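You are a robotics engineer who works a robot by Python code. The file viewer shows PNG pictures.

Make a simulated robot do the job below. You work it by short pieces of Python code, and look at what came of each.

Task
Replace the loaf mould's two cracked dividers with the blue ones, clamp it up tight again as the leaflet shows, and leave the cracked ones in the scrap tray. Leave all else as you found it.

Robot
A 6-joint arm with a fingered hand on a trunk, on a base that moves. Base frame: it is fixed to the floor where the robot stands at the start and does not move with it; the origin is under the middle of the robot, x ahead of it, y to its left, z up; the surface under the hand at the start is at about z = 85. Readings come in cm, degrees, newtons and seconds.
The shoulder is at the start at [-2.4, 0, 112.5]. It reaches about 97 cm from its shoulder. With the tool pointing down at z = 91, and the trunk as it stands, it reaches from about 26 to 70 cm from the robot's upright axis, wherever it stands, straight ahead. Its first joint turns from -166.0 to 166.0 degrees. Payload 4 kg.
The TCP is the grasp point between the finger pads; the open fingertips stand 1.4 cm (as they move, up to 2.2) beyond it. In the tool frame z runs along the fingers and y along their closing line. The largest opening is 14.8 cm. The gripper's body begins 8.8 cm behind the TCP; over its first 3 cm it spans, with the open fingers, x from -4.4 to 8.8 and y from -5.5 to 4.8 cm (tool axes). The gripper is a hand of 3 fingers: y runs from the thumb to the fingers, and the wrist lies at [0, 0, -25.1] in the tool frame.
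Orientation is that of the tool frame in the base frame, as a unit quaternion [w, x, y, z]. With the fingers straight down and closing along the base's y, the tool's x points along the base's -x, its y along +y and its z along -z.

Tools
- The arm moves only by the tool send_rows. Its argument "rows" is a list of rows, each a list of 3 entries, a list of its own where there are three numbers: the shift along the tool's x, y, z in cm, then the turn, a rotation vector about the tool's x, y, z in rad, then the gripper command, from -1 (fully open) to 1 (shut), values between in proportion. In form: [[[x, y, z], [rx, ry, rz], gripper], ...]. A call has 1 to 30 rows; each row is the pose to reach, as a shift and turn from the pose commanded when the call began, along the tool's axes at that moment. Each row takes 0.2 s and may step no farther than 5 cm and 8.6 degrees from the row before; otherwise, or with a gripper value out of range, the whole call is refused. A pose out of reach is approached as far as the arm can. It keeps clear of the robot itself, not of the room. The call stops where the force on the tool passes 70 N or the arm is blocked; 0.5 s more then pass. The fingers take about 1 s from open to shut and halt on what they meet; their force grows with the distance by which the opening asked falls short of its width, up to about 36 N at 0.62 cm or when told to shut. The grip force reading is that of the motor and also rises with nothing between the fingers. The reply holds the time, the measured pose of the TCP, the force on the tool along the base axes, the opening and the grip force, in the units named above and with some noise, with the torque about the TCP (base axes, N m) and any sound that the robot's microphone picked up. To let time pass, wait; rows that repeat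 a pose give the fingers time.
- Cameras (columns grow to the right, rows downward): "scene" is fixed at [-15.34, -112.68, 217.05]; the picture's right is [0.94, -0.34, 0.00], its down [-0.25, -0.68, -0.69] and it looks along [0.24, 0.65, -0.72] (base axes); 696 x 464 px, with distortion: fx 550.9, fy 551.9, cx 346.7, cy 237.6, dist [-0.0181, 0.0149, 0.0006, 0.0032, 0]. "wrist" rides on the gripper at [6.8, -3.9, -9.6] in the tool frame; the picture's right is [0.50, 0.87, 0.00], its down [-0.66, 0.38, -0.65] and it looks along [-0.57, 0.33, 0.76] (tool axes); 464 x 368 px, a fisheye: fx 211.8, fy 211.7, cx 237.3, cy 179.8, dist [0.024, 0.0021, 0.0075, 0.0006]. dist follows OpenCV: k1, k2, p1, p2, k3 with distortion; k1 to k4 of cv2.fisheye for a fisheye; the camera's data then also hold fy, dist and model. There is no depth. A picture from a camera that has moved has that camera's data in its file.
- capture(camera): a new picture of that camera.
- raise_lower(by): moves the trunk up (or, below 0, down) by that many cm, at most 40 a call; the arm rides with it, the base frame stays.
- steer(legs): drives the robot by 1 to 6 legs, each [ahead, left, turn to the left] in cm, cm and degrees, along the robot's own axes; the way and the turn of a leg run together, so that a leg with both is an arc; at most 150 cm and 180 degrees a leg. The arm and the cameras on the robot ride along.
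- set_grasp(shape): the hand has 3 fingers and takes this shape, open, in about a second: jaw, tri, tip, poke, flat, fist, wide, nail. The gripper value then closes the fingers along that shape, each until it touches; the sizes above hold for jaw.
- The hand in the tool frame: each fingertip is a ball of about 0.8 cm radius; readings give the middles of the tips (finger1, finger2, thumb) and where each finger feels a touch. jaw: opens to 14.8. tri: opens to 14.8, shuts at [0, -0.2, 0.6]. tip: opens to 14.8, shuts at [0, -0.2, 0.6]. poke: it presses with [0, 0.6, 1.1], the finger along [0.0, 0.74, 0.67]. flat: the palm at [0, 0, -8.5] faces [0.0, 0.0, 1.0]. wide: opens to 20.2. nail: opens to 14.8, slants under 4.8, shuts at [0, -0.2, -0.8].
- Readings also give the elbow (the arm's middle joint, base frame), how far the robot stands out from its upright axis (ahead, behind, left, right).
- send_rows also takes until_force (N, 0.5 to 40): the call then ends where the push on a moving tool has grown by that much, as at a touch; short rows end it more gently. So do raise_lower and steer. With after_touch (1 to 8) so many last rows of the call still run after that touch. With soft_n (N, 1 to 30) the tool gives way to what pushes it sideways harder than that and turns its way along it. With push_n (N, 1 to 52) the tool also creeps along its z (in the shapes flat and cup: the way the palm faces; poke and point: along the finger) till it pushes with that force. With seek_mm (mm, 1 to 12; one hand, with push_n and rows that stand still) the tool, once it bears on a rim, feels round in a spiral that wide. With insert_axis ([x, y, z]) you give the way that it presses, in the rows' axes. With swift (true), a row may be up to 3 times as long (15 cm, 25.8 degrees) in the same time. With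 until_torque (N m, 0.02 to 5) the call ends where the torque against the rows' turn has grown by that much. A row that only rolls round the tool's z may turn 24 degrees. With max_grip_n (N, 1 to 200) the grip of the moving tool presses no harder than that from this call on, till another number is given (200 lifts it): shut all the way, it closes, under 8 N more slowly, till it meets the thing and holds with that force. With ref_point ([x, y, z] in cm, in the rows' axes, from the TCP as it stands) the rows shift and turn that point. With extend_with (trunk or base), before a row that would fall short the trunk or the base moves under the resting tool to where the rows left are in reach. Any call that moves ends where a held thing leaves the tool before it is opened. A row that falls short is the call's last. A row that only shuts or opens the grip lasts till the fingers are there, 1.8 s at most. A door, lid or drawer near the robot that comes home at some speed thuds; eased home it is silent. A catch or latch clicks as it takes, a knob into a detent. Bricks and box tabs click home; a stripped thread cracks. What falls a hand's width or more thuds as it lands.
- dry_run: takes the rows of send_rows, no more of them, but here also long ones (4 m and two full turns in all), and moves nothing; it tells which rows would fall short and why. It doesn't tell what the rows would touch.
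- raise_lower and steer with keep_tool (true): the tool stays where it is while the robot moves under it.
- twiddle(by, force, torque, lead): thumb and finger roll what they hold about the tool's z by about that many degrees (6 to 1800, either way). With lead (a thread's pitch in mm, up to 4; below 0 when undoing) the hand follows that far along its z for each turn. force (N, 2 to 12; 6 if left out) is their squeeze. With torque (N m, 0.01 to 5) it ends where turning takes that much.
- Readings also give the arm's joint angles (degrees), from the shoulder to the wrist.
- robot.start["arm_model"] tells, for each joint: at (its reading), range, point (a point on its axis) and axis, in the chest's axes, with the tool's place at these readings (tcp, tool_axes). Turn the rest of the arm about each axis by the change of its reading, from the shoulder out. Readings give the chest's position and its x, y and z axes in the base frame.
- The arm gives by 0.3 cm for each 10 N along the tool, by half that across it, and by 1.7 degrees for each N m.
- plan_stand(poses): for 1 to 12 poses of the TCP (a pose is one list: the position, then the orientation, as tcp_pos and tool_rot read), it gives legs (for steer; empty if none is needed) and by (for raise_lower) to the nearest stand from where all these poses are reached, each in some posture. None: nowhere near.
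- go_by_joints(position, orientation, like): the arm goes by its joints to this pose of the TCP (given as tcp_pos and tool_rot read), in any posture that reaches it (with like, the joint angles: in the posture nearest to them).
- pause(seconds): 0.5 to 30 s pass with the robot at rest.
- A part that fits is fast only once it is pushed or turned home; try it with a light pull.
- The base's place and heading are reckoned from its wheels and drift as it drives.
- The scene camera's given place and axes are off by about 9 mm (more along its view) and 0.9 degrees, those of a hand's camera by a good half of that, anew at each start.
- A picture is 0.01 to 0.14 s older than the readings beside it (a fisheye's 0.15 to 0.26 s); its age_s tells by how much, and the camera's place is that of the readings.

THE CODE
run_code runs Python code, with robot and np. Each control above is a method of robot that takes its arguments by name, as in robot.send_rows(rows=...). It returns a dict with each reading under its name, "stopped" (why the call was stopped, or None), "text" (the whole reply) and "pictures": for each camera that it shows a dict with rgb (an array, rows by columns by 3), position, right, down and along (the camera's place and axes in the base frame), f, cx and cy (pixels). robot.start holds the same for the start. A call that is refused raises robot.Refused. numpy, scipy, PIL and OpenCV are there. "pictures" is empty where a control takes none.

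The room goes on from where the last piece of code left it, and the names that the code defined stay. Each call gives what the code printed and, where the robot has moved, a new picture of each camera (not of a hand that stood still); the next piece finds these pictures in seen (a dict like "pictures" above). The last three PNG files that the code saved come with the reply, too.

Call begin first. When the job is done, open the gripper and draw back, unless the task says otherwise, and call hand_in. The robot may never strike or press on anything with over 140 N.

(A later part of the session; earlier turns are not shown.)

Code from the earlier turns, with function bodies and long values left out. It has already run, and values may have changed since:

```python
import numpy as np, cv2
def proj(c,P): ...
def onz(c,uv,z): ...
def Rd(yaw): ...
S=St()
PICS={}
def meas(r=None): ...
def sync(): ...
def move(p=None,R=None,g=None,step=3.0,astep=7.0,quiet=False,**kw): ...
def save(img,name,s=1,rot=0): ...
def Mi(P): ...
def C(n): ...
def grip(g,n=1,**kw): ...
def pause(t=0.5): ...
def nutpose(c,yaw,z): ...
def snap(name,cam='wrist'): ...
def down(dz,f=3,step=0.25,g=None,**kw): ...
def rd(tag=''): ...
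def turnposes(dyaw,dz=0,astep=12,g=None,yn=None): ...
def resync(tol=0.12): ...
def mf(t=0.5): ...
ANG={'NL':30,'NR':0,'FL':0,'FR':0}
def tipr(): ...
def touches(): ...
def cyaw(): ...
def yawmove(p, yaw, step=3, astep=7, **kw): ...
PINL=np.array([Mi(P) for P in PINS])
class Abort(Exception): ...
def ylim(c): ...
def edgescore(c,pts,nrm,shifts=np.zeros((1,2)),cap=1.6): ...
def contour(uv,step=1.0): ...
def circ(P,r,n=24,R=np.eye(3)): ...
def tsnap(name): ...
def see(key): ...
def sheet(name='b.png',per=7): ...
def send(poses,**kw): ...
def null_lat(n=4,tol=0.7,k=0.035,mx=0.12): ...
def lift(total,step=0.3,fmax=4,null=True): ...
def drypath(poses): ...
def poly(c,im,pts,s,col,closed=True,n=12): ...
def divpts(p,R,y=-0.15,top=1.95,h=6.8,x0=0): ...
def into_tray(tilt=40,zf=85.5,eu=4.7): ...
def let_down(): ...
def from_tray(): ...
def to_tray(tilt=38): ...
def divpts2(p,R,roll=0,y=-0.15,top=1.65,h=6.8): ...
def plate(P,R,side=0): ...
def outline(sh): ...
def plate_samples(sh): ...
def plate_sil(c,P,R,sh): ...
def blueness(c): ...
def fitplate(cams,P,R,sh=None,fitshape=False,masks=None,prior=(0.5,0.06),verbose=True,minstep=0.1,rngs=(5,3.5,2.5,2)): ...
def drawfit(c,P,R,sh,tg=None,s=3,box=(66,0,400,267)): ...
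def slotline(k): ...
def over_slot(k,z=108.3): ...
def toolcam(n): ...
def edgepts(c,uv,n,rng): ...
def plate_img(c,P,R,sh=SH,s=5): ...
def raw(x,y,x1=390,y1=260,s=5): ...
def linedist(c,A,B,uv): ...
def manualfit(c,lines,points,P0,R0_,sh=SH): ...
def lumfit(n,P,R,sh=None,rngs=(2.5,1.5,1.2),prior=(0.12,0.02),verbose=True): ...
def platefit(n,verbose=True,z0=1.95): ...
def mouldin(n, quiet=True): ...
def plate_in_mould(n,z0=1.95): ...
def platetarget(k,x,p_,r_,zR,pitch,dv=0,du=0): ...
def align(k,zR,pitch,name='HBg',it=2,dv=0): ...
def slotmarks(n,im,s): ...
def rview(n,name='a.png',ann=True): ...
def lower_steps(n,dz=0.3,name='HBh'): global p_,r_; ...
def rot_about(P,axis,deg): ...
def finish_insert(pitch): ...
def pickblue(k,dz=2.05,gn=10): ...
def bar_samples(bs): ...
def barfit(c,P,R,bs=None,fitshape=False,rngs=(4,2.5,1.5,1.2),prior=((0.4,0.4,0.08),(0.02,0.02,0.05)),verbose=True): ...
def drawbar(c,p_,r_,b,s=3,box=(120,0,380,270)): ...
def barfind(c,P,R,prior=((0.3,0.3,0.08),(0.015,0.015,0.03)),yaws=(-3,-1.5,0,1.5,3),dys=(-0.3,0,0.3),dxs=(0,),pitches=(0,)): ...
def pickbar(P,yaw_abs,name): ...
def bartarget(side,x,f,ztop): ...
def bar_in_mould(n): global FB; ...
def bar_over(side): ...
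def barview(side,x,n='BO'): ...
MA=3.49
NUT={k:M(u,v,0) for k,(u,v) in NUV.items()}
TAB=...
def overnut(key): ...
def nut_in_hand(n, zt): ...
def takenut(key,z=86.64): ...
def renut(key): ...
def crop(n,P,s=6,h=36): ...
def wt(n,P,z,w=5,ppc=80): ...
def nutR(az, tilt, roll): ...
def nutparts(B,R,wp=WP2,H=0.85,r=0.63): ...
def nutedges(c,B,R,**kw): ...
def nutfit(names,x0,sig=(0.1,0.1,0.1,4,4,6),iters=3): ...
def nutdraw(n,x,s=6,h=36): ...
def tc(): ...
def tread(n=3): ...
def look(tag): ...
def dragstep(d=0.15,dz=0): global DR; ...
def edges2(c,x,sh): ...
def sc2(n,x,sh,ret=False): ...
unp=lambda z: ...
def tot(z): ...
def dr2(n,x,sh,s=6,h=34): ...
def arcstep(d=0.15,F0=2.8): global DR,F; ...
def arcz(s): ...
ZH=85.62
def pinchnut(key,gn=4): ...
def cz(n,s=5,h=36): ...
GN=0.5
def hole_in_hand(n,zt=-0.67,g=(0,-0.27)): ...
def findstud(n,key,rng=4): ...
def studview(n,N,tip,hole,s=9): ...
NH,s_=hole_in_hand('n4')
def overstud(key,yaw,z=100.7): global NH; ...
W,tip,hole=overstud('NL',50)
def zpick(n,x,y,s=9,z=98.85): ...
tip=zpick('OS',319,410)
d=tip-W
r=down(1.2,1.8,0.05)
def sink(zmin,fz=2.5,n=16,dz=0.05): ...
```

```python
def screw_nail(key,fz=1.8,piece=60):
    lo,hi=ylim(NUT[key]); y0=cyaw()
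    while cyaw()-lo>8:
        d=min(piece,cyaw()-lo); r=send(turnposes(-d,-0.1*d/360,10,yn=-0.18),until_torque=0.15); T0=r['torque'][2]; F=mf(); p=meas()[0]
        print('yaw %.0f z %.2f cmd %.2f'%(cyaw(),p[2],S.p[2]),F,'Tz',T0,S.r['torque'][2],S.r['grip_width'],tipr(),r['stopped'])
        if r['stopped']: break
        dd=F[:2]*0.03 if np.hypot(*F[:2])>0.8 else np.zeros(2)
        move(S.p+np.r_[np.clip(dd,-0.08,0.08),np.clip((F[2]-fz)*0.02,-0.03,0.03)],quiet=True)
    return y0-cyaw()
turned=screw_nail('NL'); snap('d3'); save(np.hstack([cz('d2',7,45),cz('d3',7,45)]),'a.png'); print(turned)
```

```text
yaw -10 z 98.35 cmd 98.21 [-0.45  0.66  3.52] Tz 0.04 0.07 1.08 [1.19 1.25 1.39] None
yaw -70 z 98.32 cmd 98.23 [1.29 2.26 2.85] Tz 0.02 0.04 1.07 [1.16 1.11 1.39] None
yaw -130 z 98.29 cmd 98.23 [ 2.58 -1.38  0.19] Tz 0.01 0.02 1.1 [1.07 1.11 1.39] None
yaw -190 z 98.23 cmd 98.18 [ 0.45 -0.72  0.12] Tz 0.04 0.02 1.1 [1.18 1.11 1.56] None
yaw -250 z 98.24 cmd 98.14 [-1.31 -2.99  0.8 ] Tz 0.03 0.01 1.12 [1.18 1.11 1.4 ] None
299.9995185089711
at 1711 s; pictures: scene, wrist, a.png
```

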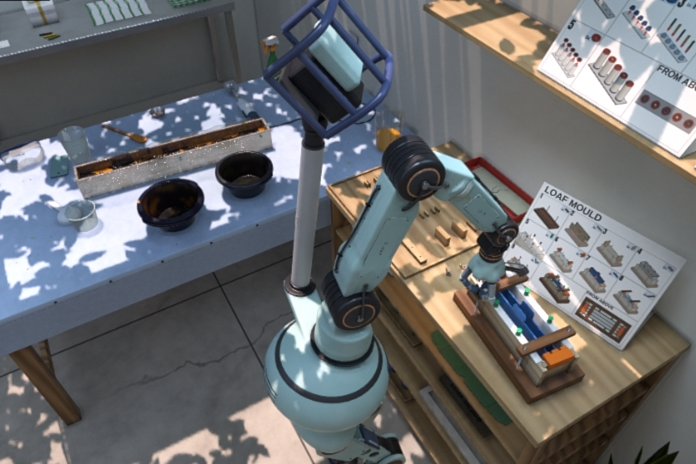

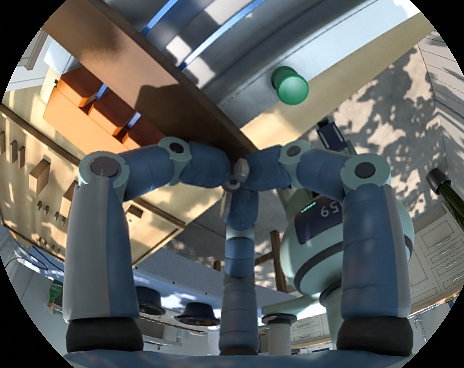

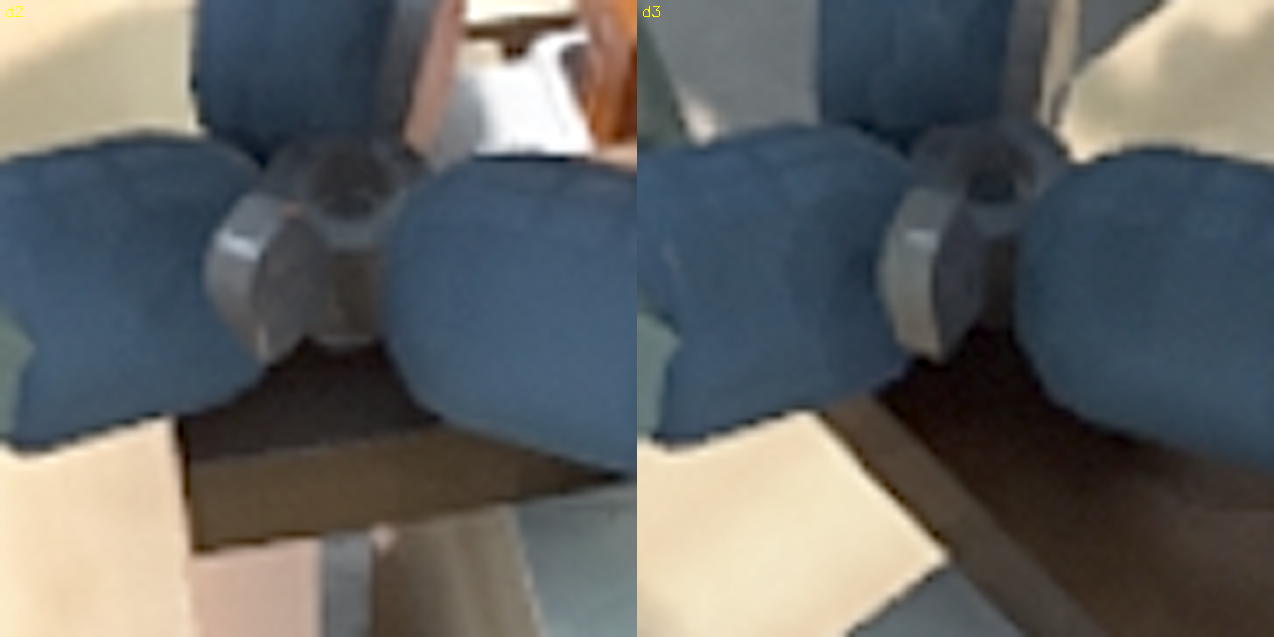

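```python
null_lat(3); print(mf(1.0))
move(S.p+[0,0,0.12],quiet=True); print(mf(1.0),meas()[0])
move(S.p+[0,0,0.12],quiet=True); print(mf(1.0),meas()[0]); snap('d4'); rd()
save(np.hstack([cz('d3',7,45),cz('d4',7,45)]),'a.png')
```

```text
[0.35 1.25 2.74]
[0.75 0.1  0.82] [ 50.2  -34.39  98.21]
[-0.32 -0.14 -1.62] [ 50.19 -34.39  98.27]
 t=1717.6 uvz [-7.01  9.89 98.27] yaw 109.8 F [-0.5, 0.1, -1.16] T [-0.05, 0.02, 0.02] w 1.06 ff 2.9 tips [[0.97, 0.43, -0.94], [-0.98, 0.68, -0.85], [0.04, -1.52, -0.83]] touch [[0.35, 0.16, -0.78], [-1.04, 0.09, -0.83], [-0.16, -0.94, -0.56]] stop None []
at 1718 s; pictures: scene, wrist, a.png
```

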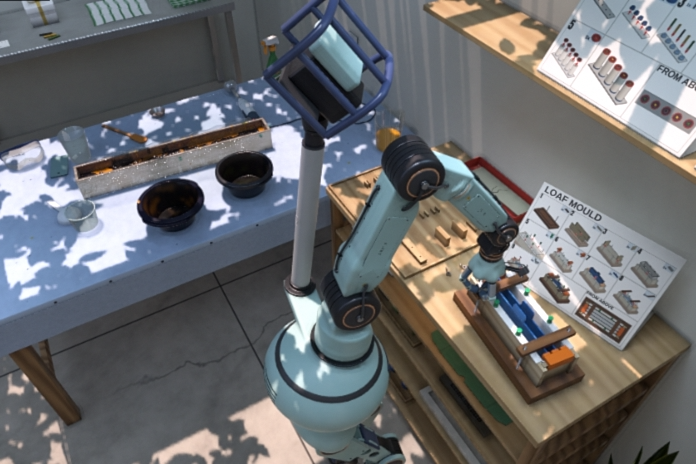

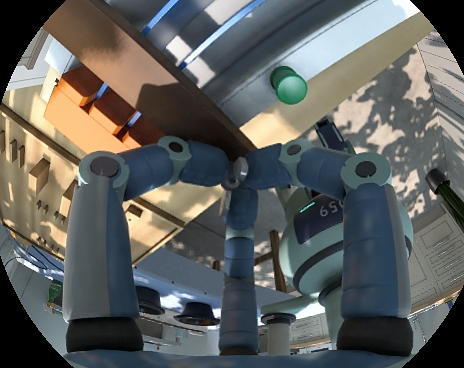

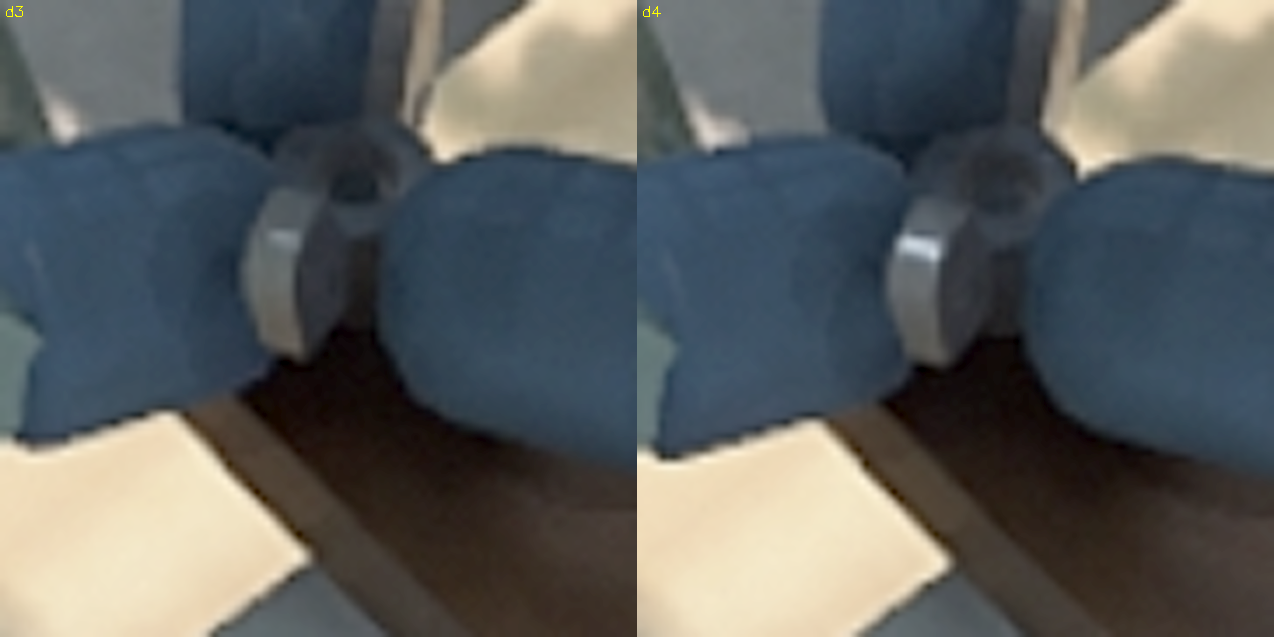

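```python
TURN={}
def release_nail(key,turned):
    y=cyaw(); send([(S.p,S.R,g) for g in (0.8,0.76,0.72,0.68,0.66)]); F=mf(); 
    a=y+12-90; ANG[key]=a+180*round((1450-turned-a)/180); TURN[key]=(turned-12,ANG[key])
    r=move(S.p+[0,0,2.2],step=0.25,quiet=True,until_force=3); assert not r['stopped']
    grip(GN); f,off=see(key); print(key,ANG[key],off,f['conf']); TURN[key]=(turned-12,ANG[key]); sheet('b.png')
release_nail('NL',turned)
def overnut(key):
    P,ya=TAB[key]; P=np.array(P); P[2]=ZH
    move([S.p[0],S.p[1],max(S.p[2],104)],quiet=True); grip(GN,max_grip_n=5)
    yawmove([P[0],P[1],104],ya-MA); move([P[0],P[1],90],step=2,quiet=True,until_force=8); resync(0.1)
    p,R=nutpose(P,ya,87.4); r=move(p,R,step=0.8,quiet=True,until_force=4); assert not r['stopped']
    TAB[key]=(P,ya); f=renut(key); save(f['im'],'a.png'); return f
TAB['NR']=(np.array([51.4,-16.45,ZH]),84.)
f=overnut('NR')
```

```text
NL 1109.51 [ 0.04 -0.02] 2.467161292480967
NR [ 51.39 -16.52  85.62] 93.0 1.5956613346580804
at 1744 s; pictures: scene, wrist, b.png, a.png
```

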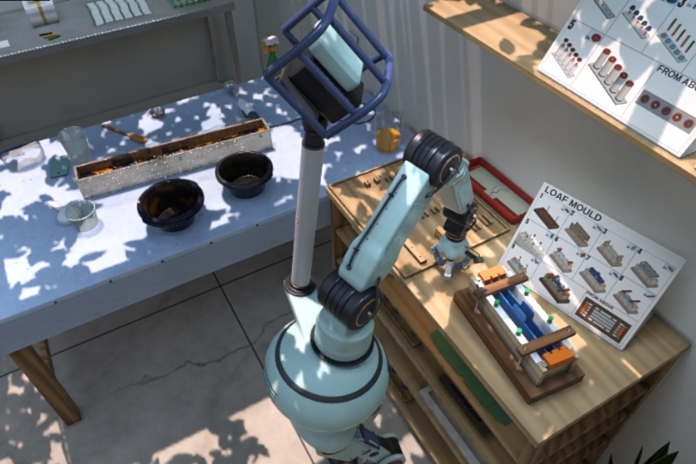

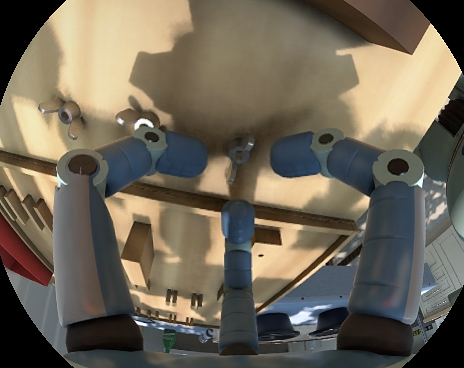

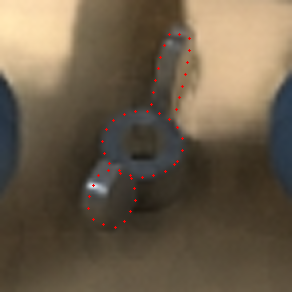

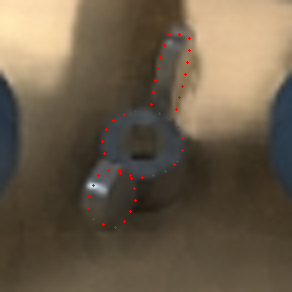

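```python
P1=TAB['NR'][0].copy(); move(S.p+[0,0,2],quiet=True); GN2=0.6; grip(GN2)
p,R=nutpose(P1,-90,89.4); yawmove(p,-90-MA); resync(0.1); p[2]=87.4; move(p,R,step=0.7,quiet=True,until_force=4)
TAB['NR']=(P1,-90.); f=renut('NR'); print(P1,f['P'])
```

```text
NR [ 51.46 -16.38  85.62] -87.0 1.519489947616872
[ 51.39 -16.52  85.62] [ 51.46 -16.38  85.62]
at 1753 s; pictures: scene, wrist, b.png
```

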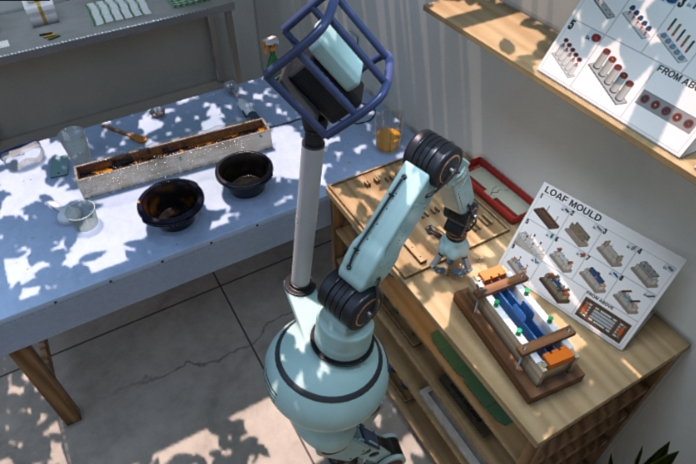

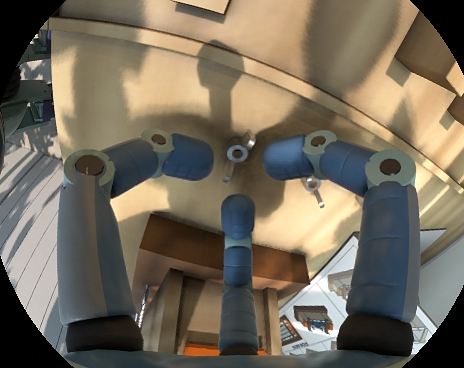

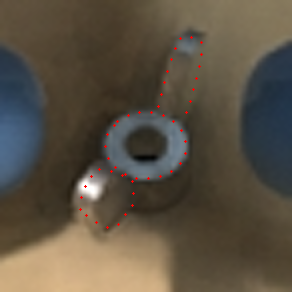

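```python
def nailpick(key):
    global NH
    P,ya=TAB[key]; p,R=nutpose(P,ya,87.0); move(p,R,step=0.3,quiet=True,until_force=3)
    r=move(S.p-[0,0,1.4],step=0.2,quiet=True,until_force=3); assert not r['stopped']
    r=down(0.8,2.0,0.08); F=mf(); rd('touch'); snap('n1')
    if meas()[0][2]>85.15: save(cz('n1',5,55),'a.png'); raise Abort
    move(S.p-[0,0,0.03],quiet=True)
    r=grip(1.0,max_grip_n=4.5,push_n=2); mf(1.0); rd('grip'); snap('n2'); sync()
    move(S.p+[0,0,0.5],step=0.1,quiet=True); pause(1.5); snap('n3'); rd('up')
    NH,s_=hole_in_hand('n3'); print(NH,s_)
    save(np.hstack([cz(n,4,55) for n in ['n1','n2','n3']]),'a.png')
TAB['NR']=(np.array([51.44,-16.42,ZH]),-89.)
nailpick('NR')
```

```text
touch t=1758.8 uvz [-4.68 27.75 84.99] yaw -92.6 F [-0.16, 0.19, 0.48] T [-0.01, -0.01, 0.03] w 2.99 ff 0.0 tips [[1.98, 1.11, -0.79], [-2.06, 1.26, -0.83], [-0.04, -2.29, -0.73]] touch None stop None []
grip t=1762.1 uvz [-4.68 27.77 84.98] yaw -92.6 F [-0.44, 0.79, 2.02] T [0.0, 0.0, -0.01] w 0.95 ff 4.7 tips [[0.93, 0.58, -0.81], [-0.96, 0.57, -0.76], [0.09, -1.44, -0.79]] touch [[0.5, 0.1, -0.44], [-0.47, 0.05, -0.75], [-0.05, -0.96, -0.47]] stop None []
up t=1765.9 uvz [-4.61 27.7  85.45] yaw -92.6 F [0.12, 0.07, 0.23] T [-0.02, 0.0, -0.03] w 0.93 ff 4.1 tips [[0.97, 0.46, -0.75], [-0.96, 0.57, -0.76], [0.09, -1.44, -0.79]] touch [[0.51, 0.06, -0.75], [-0.6, 0.12, -0.69], [-0.09, -0.99, -0.71]] stop None []
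[ 0.06 -0.28 -0.67] 2.232112518096991
at 1766 s; pictures: scene, wrist, a.png
```

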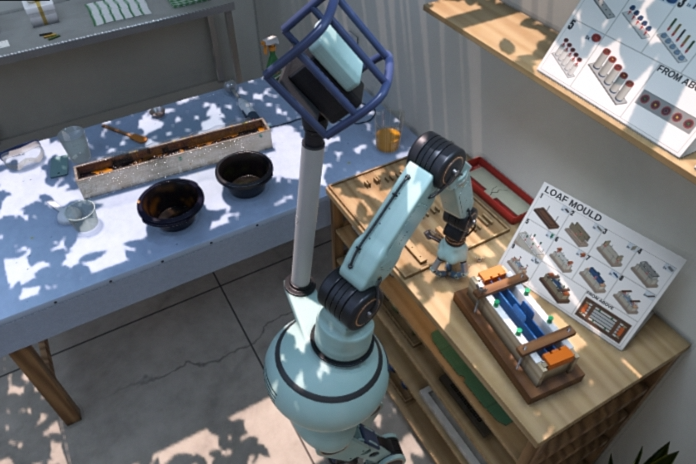

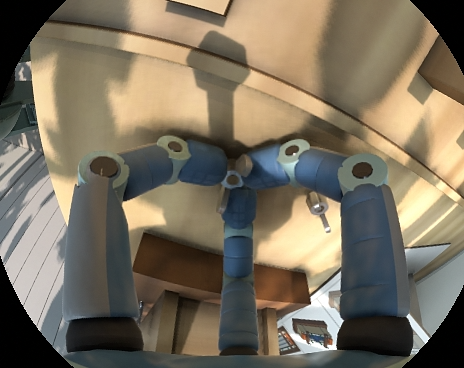

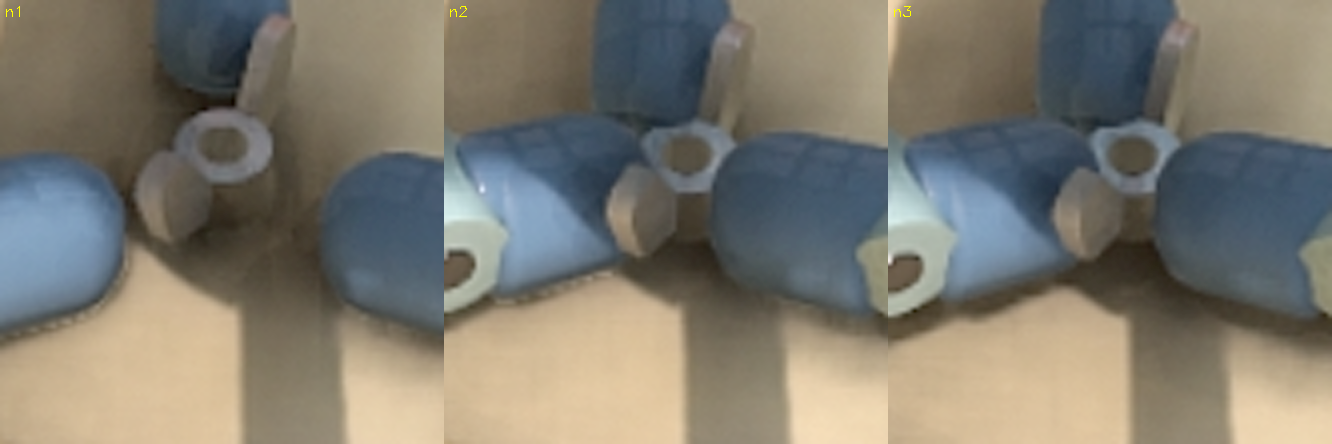

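```python
move(S.p+[0,0,3],step=0.8,quiet=True); W,tip,hole=overstud('NR',28); rd()
```

```text
nut in hand [ 0.06 -0.22 -0.67] 0.7797506193296244 nut [ -6.79  -9.92 101.5 ] tip [ -6.9  -10.01  98.85] 1.6348464817415986 hole [-6.89 -9.87 97.75] 1.1029072503363262
 t=1777.3 uvz [ -6.84  -9.7  100.83] yaw 28.1 F [-0.23, 0.06, -0.17] T [0.01, -0.03, 0.01] w 0.89 ff 2.7 tips [[0.97, 0.46, -0.75], [-0.96, 0.63, -0.82], [0.09, -1.44, -0.79]] touch [[0.44, 0.11, -0.65], [-0.73, 0.13, -0.74], [-0.14, -0.91, -0.63]] stop None []
at 1777 s; pictures: scene, wrist, a.png
```

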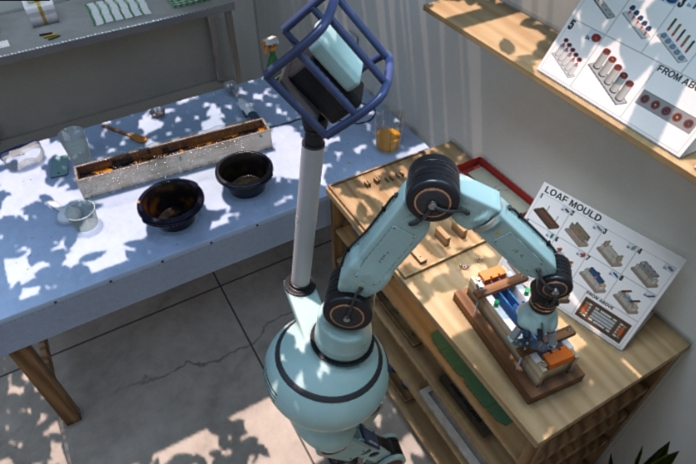

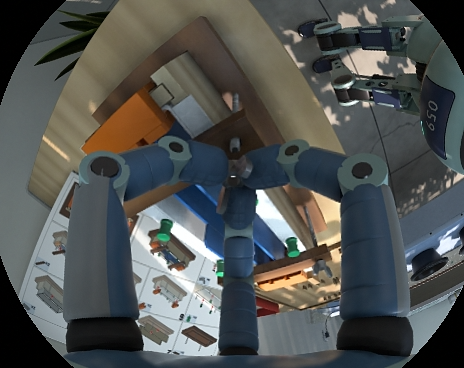

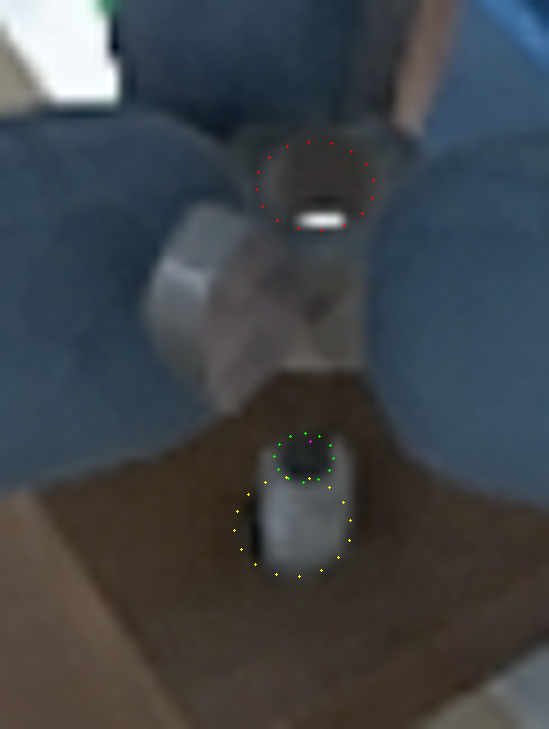

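```python
def insert(tip):
    W=S.p+S.R@NH; d=tip-W; d[2]=0; print('shift',d)
    move([*(S.p+d)[:2],100.0],step=0.25,quiet=True); r=move([*S.p[:2],99.3],step=0.2,quiet=True,until_force=2.5); assert not r['stopped']
    F=sink(98.2,fz=2.0,n=24,dz=0.06); snap('d2'); save(cz('d2',7,45),'a.png'); rd(); return F
NH=np.array([0.06,-0.27,-0.67]); F=insert(tip)
```

```text
shift [-0.12 -0.06  0.  ]
z 99.25 cmd 99.30 [ 0.34  0.   -0.03] 0.89 3.1
z 99.25 cmd 99.24 [ 0.   -0.13  0.  ] 0.89 2.9
z 99.18 cmd 99.18 [ 0.09  0.27 -0.31] 0.89 2.8
z 99.19 cmd 99.12 [ 0.39 -0.09 -0.24] 0.89 3.3
z 99.08 cmd 99.06 [ 0.14  0.34 -0.42] 0.89 3.6
z 99.05 cmd 99.00 [ 0.01 -0.42  0.23] 0.89 3.6
z 99.05 cmd 98.94 [-0.25  0.09 -0.19] 0.89 2.9
z 98.88 cmd 98.88 [-0.43 -0.79  0.75] 0.89 3.6
z 98.71 cmd 98.82 [-0.48 -0.82 -0.25] 0.93 3.5
z 98.64 cmd 98.76 [ 0.44 -0.24 -0.34] 0.92 4.4
z 98.64 cmd 98.70 [-0.29  0.02 -0.35] 0.92 4.3
z 98.68 cmd 98.64 [-0.06 -0.21 -0.17] 0.92 5.3
z 98.69 cmd 98.58 [-0.39 -0.45 -0.16] 0.92 4.9
z 98.49 cmd 98.52 [-0.62 -0.54 -0.82] 0.91 4.5
z 98.46 cmd 98.46 [-0.22 -0.02  1.7 ] 0.93 4.3
z 98.46 cmd 98.40 [-0.39 -0.31  2.37] 0.86 4.7
 t=1794.2 uvz [-6.97 -9.79 98.46] yaw 27.9 F [-0.18, -0.06, 2.03] T [0.02, -0.03, 0.03] w 0.86 ff 5.0 tips [[0.93, 0.4, -0.8], [-1.01, 0.56, -0.83], [0.09, -1.44, -0.79]] touch [[0.33, -0.01, -0.59], [-0.6, 0.11, -0.72], [-0.11, -1.0, -0.49]] stop None []
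at 1794 s; pictures: scene, wrist, a.png
```

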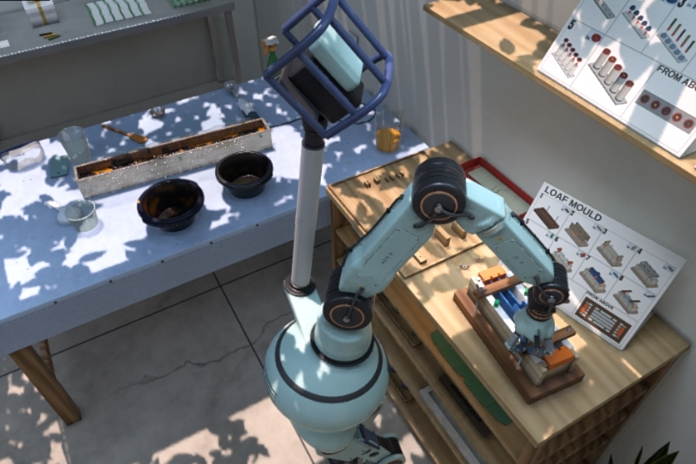

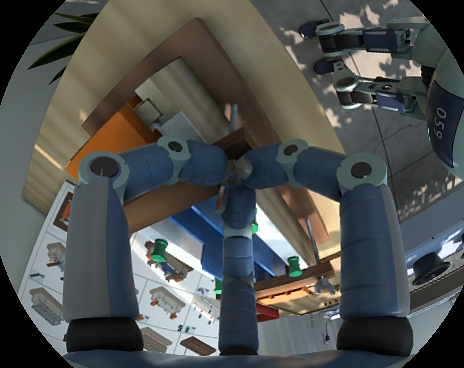

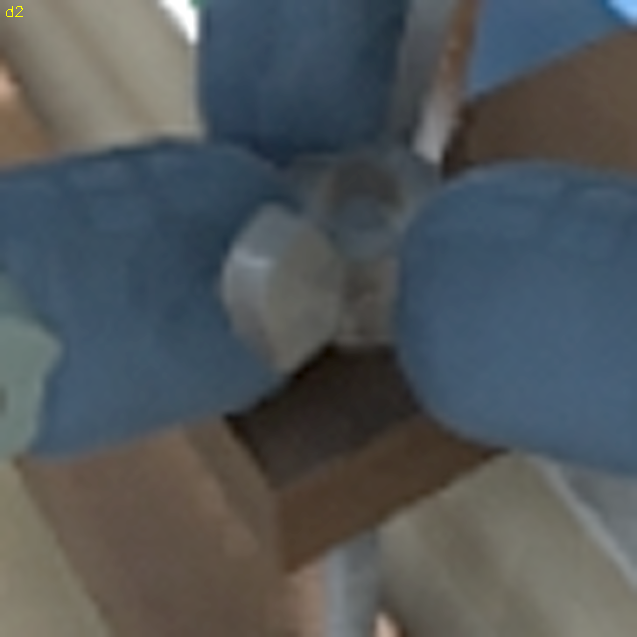

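```python
def screw_nail(key,fz=1.5,piece=50,yn=-0.27):
    lo,hi=ylim(NUT[key]); y0=cyaw()
    while cyaw()-lo>8:
        d=min(piece,cyaw()-lo); r=send(turnposes(-d,-0.1*d/360,10,yn=yn),until_torque=0.15); T0=r['torque'][2]; F=mf(); p=meas()[0]
        print('yaw %.0f z %.2f cmd %.2f'%(cyaw(),p[2],S.p[2]),F,'Tz',T0,S.r['torque'][2],S.r['grip_width'],tipr(),r['stopped'])
        if r['stopped']: break
        dd=F[:2]*0.03 if np.hypot(*F[:2])>0.8 else np.zeros(2)
        move(S.p+np.r_[np.clip(dd,-0.08,0.08),np.clip((F[2]-fz)*0.02,-0.03,0.03)],quiet=True)
    return y0-cyaw()
def pulltest():
    null_lat(3); snap('d3')
    for i in range(3):
        move(S.p+[0,0,0.11],quiet=True); F=mf(1.0); print('pull',F,meas()[0][2])
        if F[2]<-1.2: break
    snap('d4'); save(np.hstack([cz(n,5,45) for n in ('d2','d3','d4')]),'a.png'); return F
turned=screw_nail('NR'); F=pulltest(); print(turned)
```

```text
yaw -22 z 98.39 cmd 98.39 [0.61 2.33 1.16] Tz 0.01 0.02 0.9 [1.06 1.25 1.44] None
yaw -72 z 98.41 cmd 98.36 [1.55 2.74 2.24] Tz 0.03 0.06 0.89 [1.06 1.25 1.44] None
yaw -122 z 98.41 cmd 98.37 [ 2.47 -1.32  2.08] Tz 0.05 0.08 0.9 [1.06 1.18 1.44] None
yaw -172 z 98.43 cmd 98.36 [ 1.79 -2.34  0.38] Tz 0.0 0.04 0.91 [1.06 1.12 1.44] None
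yaw -222 z 98.39 cmd 98.33 [-0.34 -3.25  0.91] Tz 0.03 0.05 0.92 [1.06 1.14 1.44] None
yaw -272 z 98.33 cmd 98.30 [-2.93 -1.74  2.66] Tz 0.04 0.05 0.94 [1.06 1.18 1.56] None
pull [ 0.29 -0.02  0.51] 98.33
pull [-0.21 -0.02 -2.8 ] 98.36
300.0000027307961
at 1814 s; pictures: scene, wrist, a.png
```

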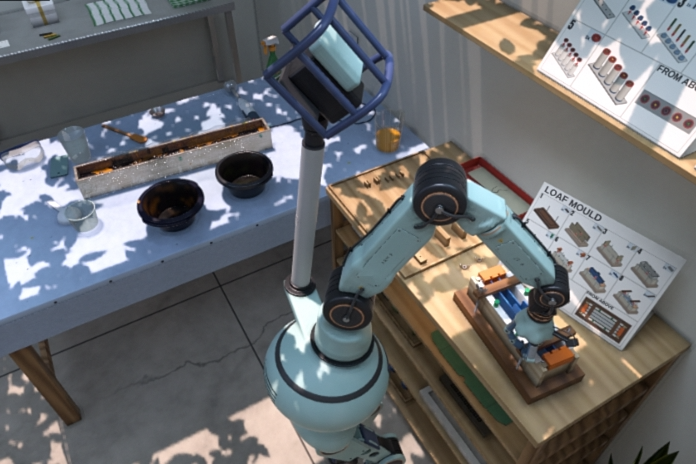

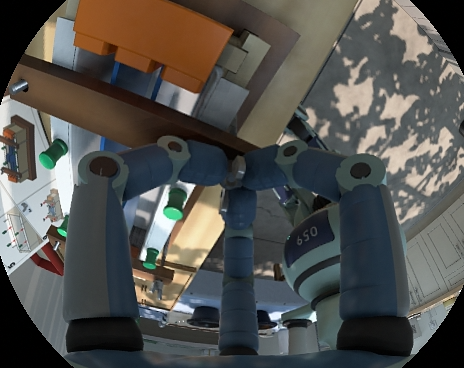

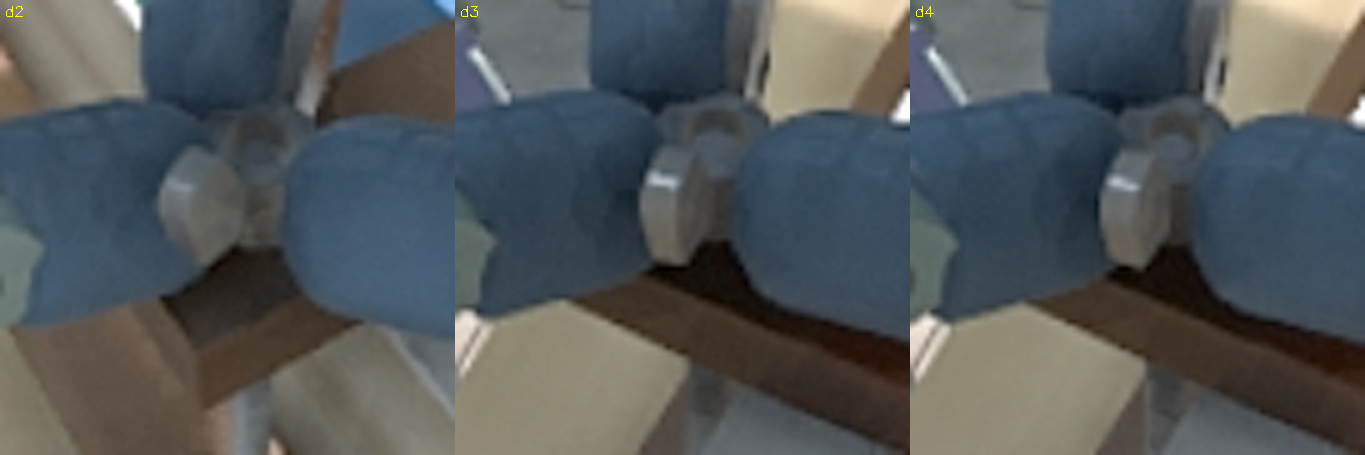

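```python
release_nail('NR',turned)
GN=0.6
TAB['FL']=(np.array([57.25,-16.0,ZH]),-207.)
f=overnut('FL'); rd()
```

```text
NR 1091.51 [-0.03 -0.03] 1.767274192975067
FL [ 57.33 -16.03  85.62] -207.0 1.2849264071309405
 t=1833.2 uvz [ 1.3  27.78 87.34] yaw 149.4 F [0.5, 0.12, -0.15] T [0.0, 0.0, 0.01] w 2.9 ff 0.0 tips [[1.95, 1.06, -0.85], [-2.07, 1.11, -0.82], [-0.03, -2.28, -0.79]] touch None stop None []
at 1833 s; pictures: scene, wrist, b.png, a.png
```

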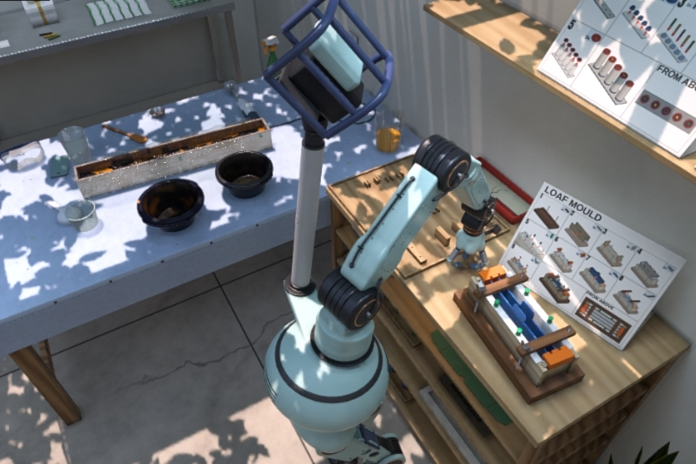

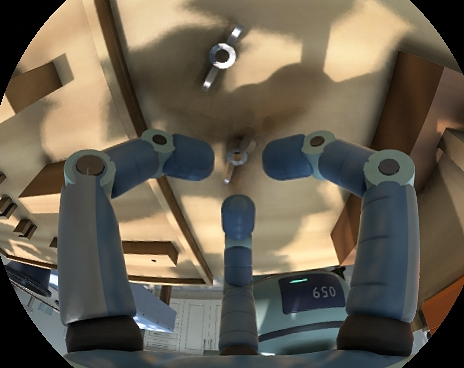

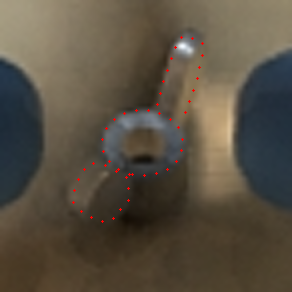

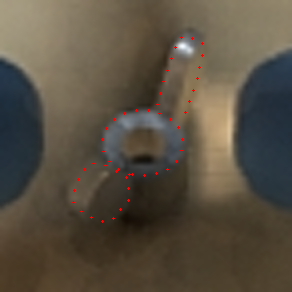

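```python
TAB['FL']=(np.array([57.30,-16.02,ZH]),-206.)
nailpick('FL')
```

```text
touch t=1839.2 uvz [ 1.11 27.67 85.06] yaw 150.4 F [0.17, -0.24, -0.01] T [0.01, -0.02, -0.01] w 2.95 ff 0.0 tips [[1.88, 1.08, -0.77], [-2.0, 1.07, -0.85], [-0.03, -2.28, -0.79]] touch None stop None []
grip t=1842.4 uvz [ 1.11 27.66 85.05] yaw 150.4 F [0.41, -0.3, 0.99] T [0.0, -0.02, 0.01] w 0.89 ff 4.1 tips [[0.95, 0.57, -0.87], [-1.03, 0.59, -0.83], [0.01, -1.56, -0.86]] touch [[0.51, 0.25, -0.45], [-0.64, 0.26, -0.68], [0.03, -0.91, -0.61]] stop None []
up t=1846.1 uvz [ 1.11 27.7  85.52] yaw 150.4 F [-0.5, -0.07, -0.17] T [0.01, 0.02, 0.01] w 0.84 ff 2.9 tips [[0.85, 0.53, -0.69], [-1.03, 0.59, -0.83], [0.0, -1.51, -0.6]] touch [[0.39, 0.09, -0.68], [-0.61, 0.03, -0.73], [-0.13, -0.93, -0.75]] stop None []
[ 0.03 -0.25 -0.67] 2.239321026237773
at 1846 s; pictures: scene, wrist, a.png
```

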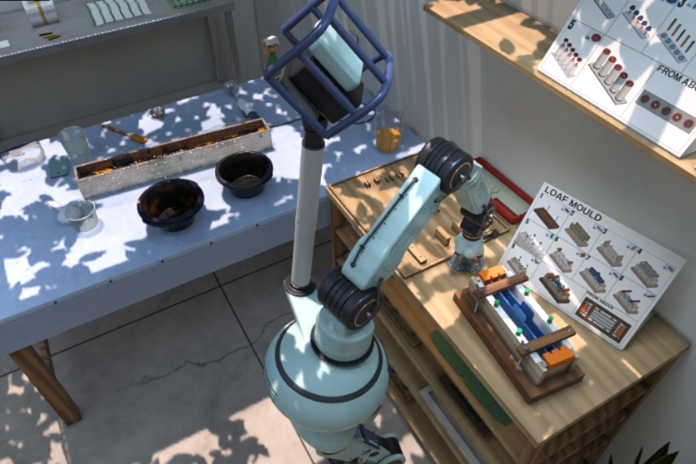

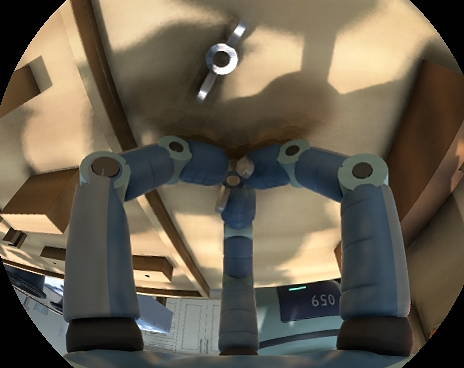

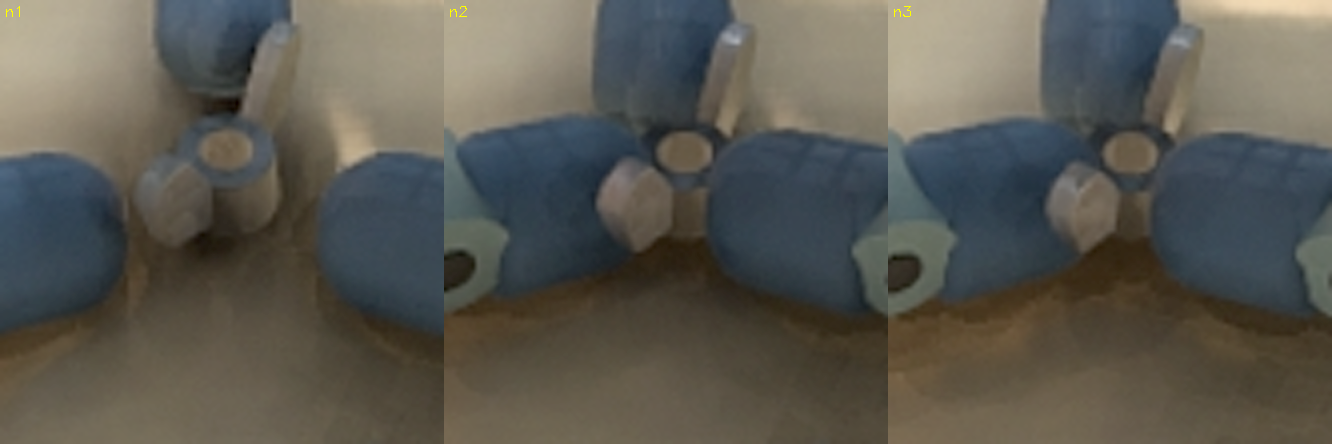

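```python
NH0=NH.copy(); move(S.p+[0,0,3],step=0.8,quiet=True); W,tip,hole=overstud('FL',55); rd()
```

```text
nut in hand [ 0.   -0.19 -0.67] 0.991296866967707 nut [  6.72  10.2  101.36] tip [ 6.78 10.03 98.85] 1.5239598494385378 hole [ 6.6  10.28 97.75] 0.8529597176426662
 t=1863.4 uvz [  6.57  10.31 100.69] yaw 55.1 F [0.34, 0.23, -0.18] T [0.06, -0.02, 0.02] w 0.88 ff 4.5 tips [[0.85, 0.53, -0.69], [-1.03, 0.59, -0.83], [-0.05, -1.58, -0.83]] touch [[0.51, 0.08, -0.68], [-0.7, 0.11, -0.75], [-0.07, -0.94, -0.69]] stop None []
at 1863 s; pictures: scene, wrist, a.png
```

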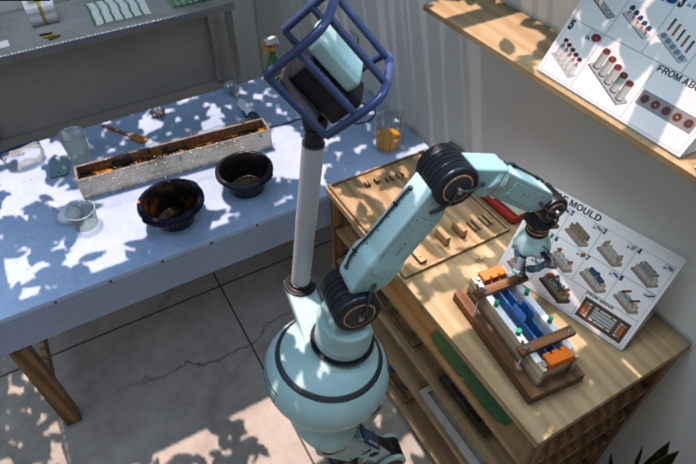

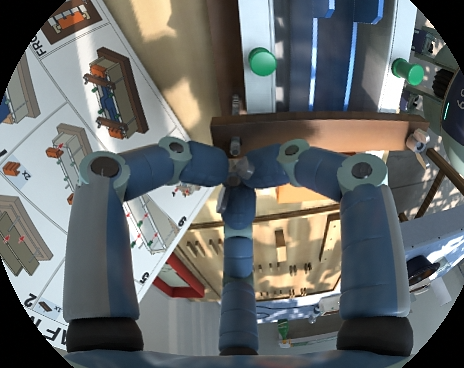

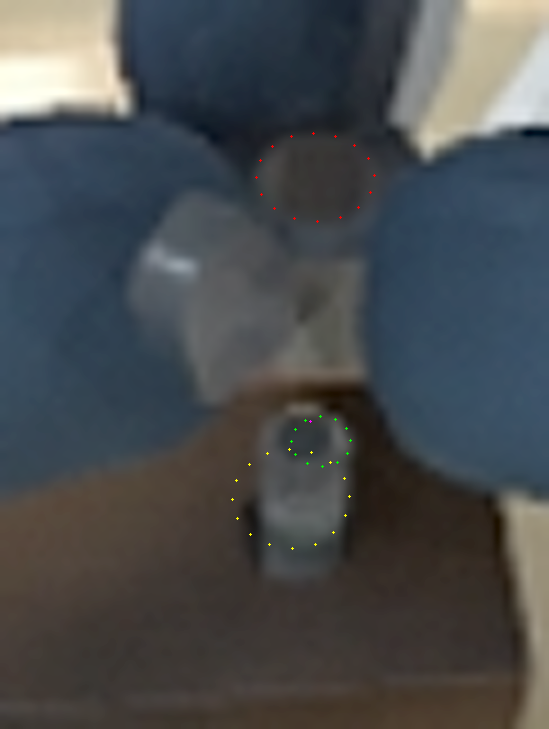

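```python
tip=zpick('OS',306,438); print(Mi(tip)); NH=np.array([0.02,-0.22,-0.67]); F=insert(tip)
```

```text
[ 6.69 10.07 98.85]
shift [-0.05 -0.11  0.  ]
z 99.30 cmd 99.30 [-0.05  0.07 -0.29] 0.88 4.3
z 99.22 cmd 99.24 [-0.2   0.07 -0.31] 0.88 4.5
z 99.22 cmd 99.18 [-0.14  0.08  0.02] 0.88 4.6
z 99.22 cmd 99.12 [ 0.61 -0.39 -0.14] 0.88 4.4
z 99.04 cmd 99.06 [-0.46  0.04 -0.02] 0.88 3.8
z 99.15 cmd 99.00 [0.28 0.01 0.08] 0.88 4.1
z 98.96 cmd 98.94 [-0.21  0.23 -0.68] 0.88 4.5
z 99.02 cmd 98.88 [0.25 0.21 0.14] 0.88 4.6
z 99.02 cmd 98.82 [-0.18  0.14  0.23] 0.88 4.9
z 98.72 cmd 98.76 [-0.06  0.11  0.12] 0.88 4.2
z 98.71 cmd 98.70 [ 0.02 -0.11 -0.33] 0.88 4.2
z 98.71 cmd 98.64 [-0.37 -0.03 -0.08] 0.88 4.6
z 98.65 cmd 98.58 [-0.23 -0.02 -0.27] 0.88 4.4
z 98.65 cmd 98.52 [0.18 0.14 0.08] 0.88 5.0
z 98.53 cmd 98.46 [ 0.25 -0.3  -0.59] 0.88 4.1
z 98.53 cmd 98.40 [-0.21  0.05 -0.52] 0.88 4.3
z 98.50 cmd 98.34 [ 0.07 -0.24  1.57] 0.92 4.7
z 98.49 cmd 98.28 [ 0.51 -0.11  3.05] 0.92 4.4
 t=1881.2 uvz [ 6.6  10.15 98.49] yaw 55.1 F [0.1, 0.04, 2.75] T [-0.04, 0.0, 0.04] w 0.92 ff 5.1 tips [[0.85, 0.53, -0.69], [-1.03, 0.59, -0.83], [-0.05, -1.58, -0.83]] touch [[0.49, 0.09, -0.79], [-0.63, 0.15, -0.79], [-0.08, -0.84, -0.43]] stop None []
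at 1881 s; pictures: scene, wrist, a.png
```

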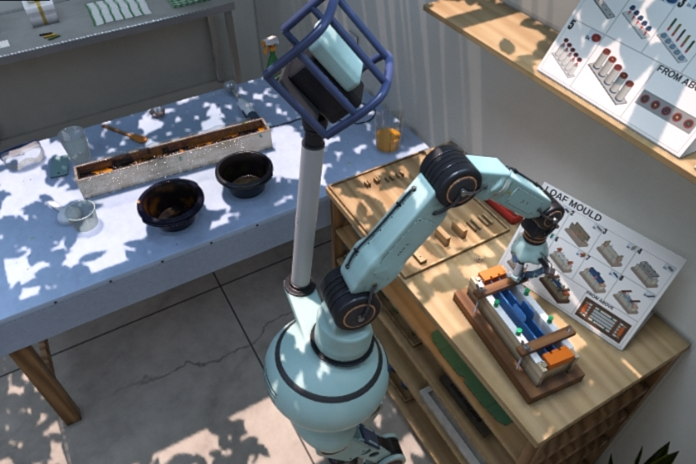

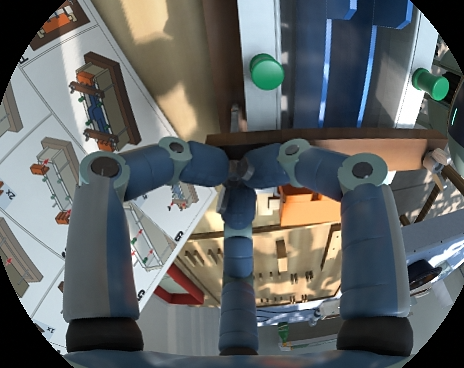

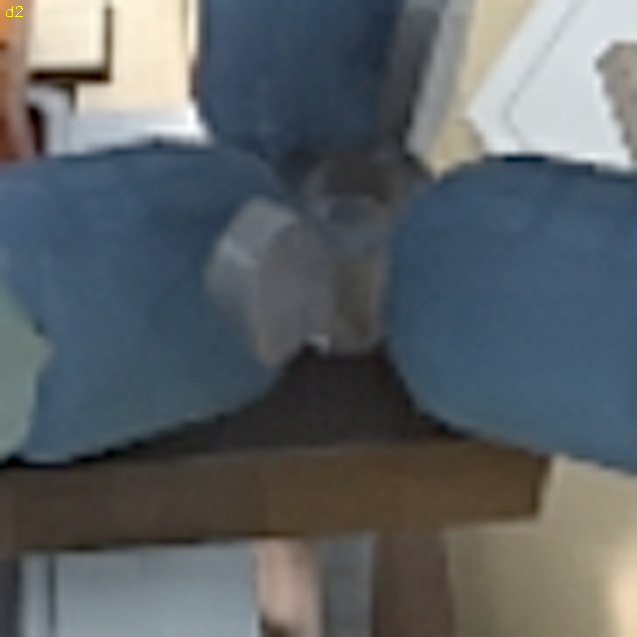

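```python
turned=screw_nail('FL',yn=-0.24); F=pulltest(); print(turned)
```

```text
yaw 5 z 98.43 cmd 98.27 [0.37 0.26 3.29] Tz 0.06 0.04 0.93 [1.01 1.18 1.42] None
yaw -45 z 98.30 cmd 98.28 [-0.86  3.3   0.88] Tz 0.07 0.05 0.86 [1.01 1.21 1.42] None
yaw -95 z 98.41 cmd 98.26 [1.54 2.11 2.47] Tz 0.0 0.04 0.84 [1.01 1.21 1.42] None
yaw -145 z 98.36 cmd 98.26 [3.32 0.08 1.91] Tz 0.04 0.04 0.84 [1.01 1.3  1.42] None
yaw -195 z 98.32 cmd 98.26 [ 0.71 -3.45  0.36] Tz 0.04 0.04 0.83 [1.01 1.3  1.42] None
yaw -245 z 98.37 cmd 98.22 [-1.04 -2.69  2.55] Tz 0.03 0.01 0.84 [1.01 1.3  1.42] None
pull [-0.26 -0.62  0.43] 98.39
pull [-0.71 -0.26 -2.14] 98.42
299.99982559598675
at 1900 s; pictures: scene, wrist, a.png
```

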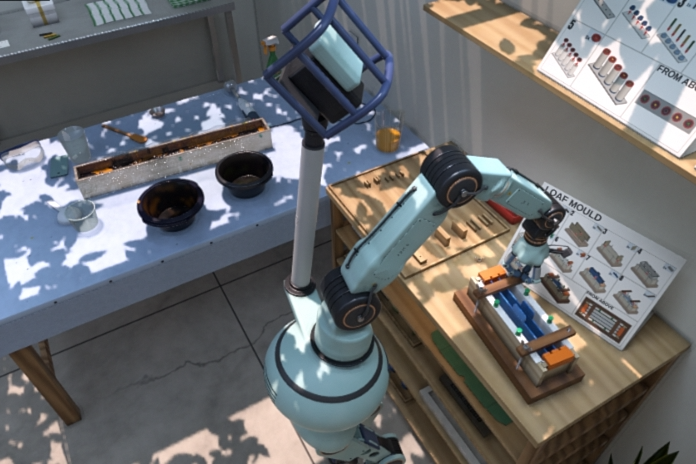

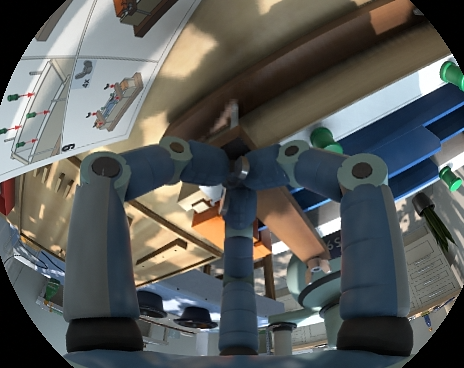

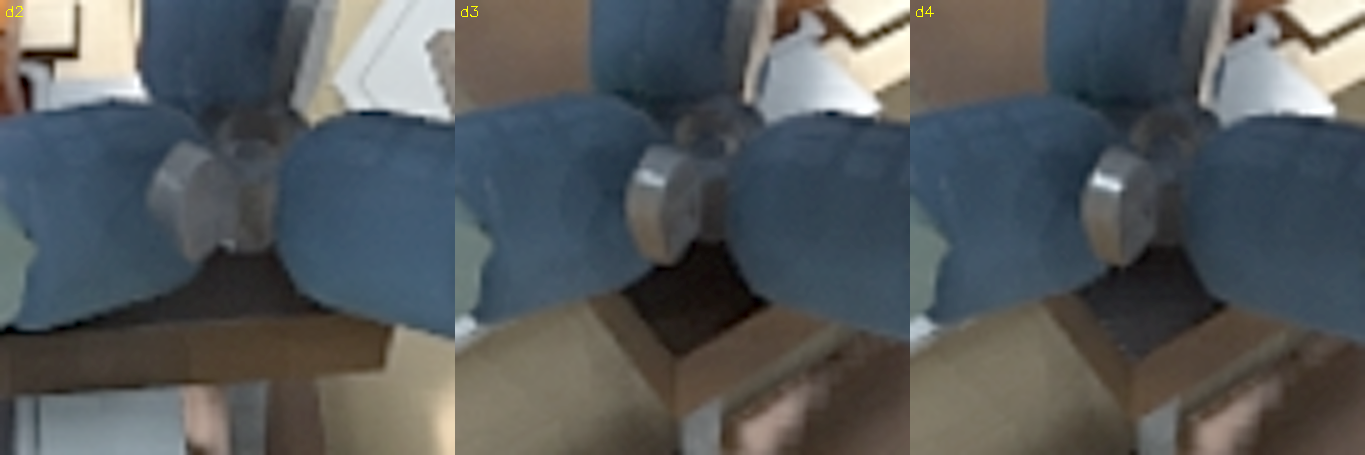

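```python
release_nail('FL',turned)
TAB['FR']=(np.array([63.2,-15.05,ZH]),-27.)
f=overnut('FR'); rd()
```

```text
FL 1115.51 [-0.03 -0.01] 2.064032550692579
FR [ 63.12 -14.99  85.62] -27.0 2.04873730044284
 t=1922.8 uvz [ 7.33 28.46 87.51] yaw -30.7 F [0.26, -0.5, 0.31] T [-0.01, 0.01, 0.0] w 2.77 ff 0.1 tips [[1.99, 1.13, -0.85], [-1.92, 1.15, -0.67], [-0.06, -2.36, -0.79]] touch None stop None []
at 1923 s; pictures: scene, wrist, b.png, a.png
```

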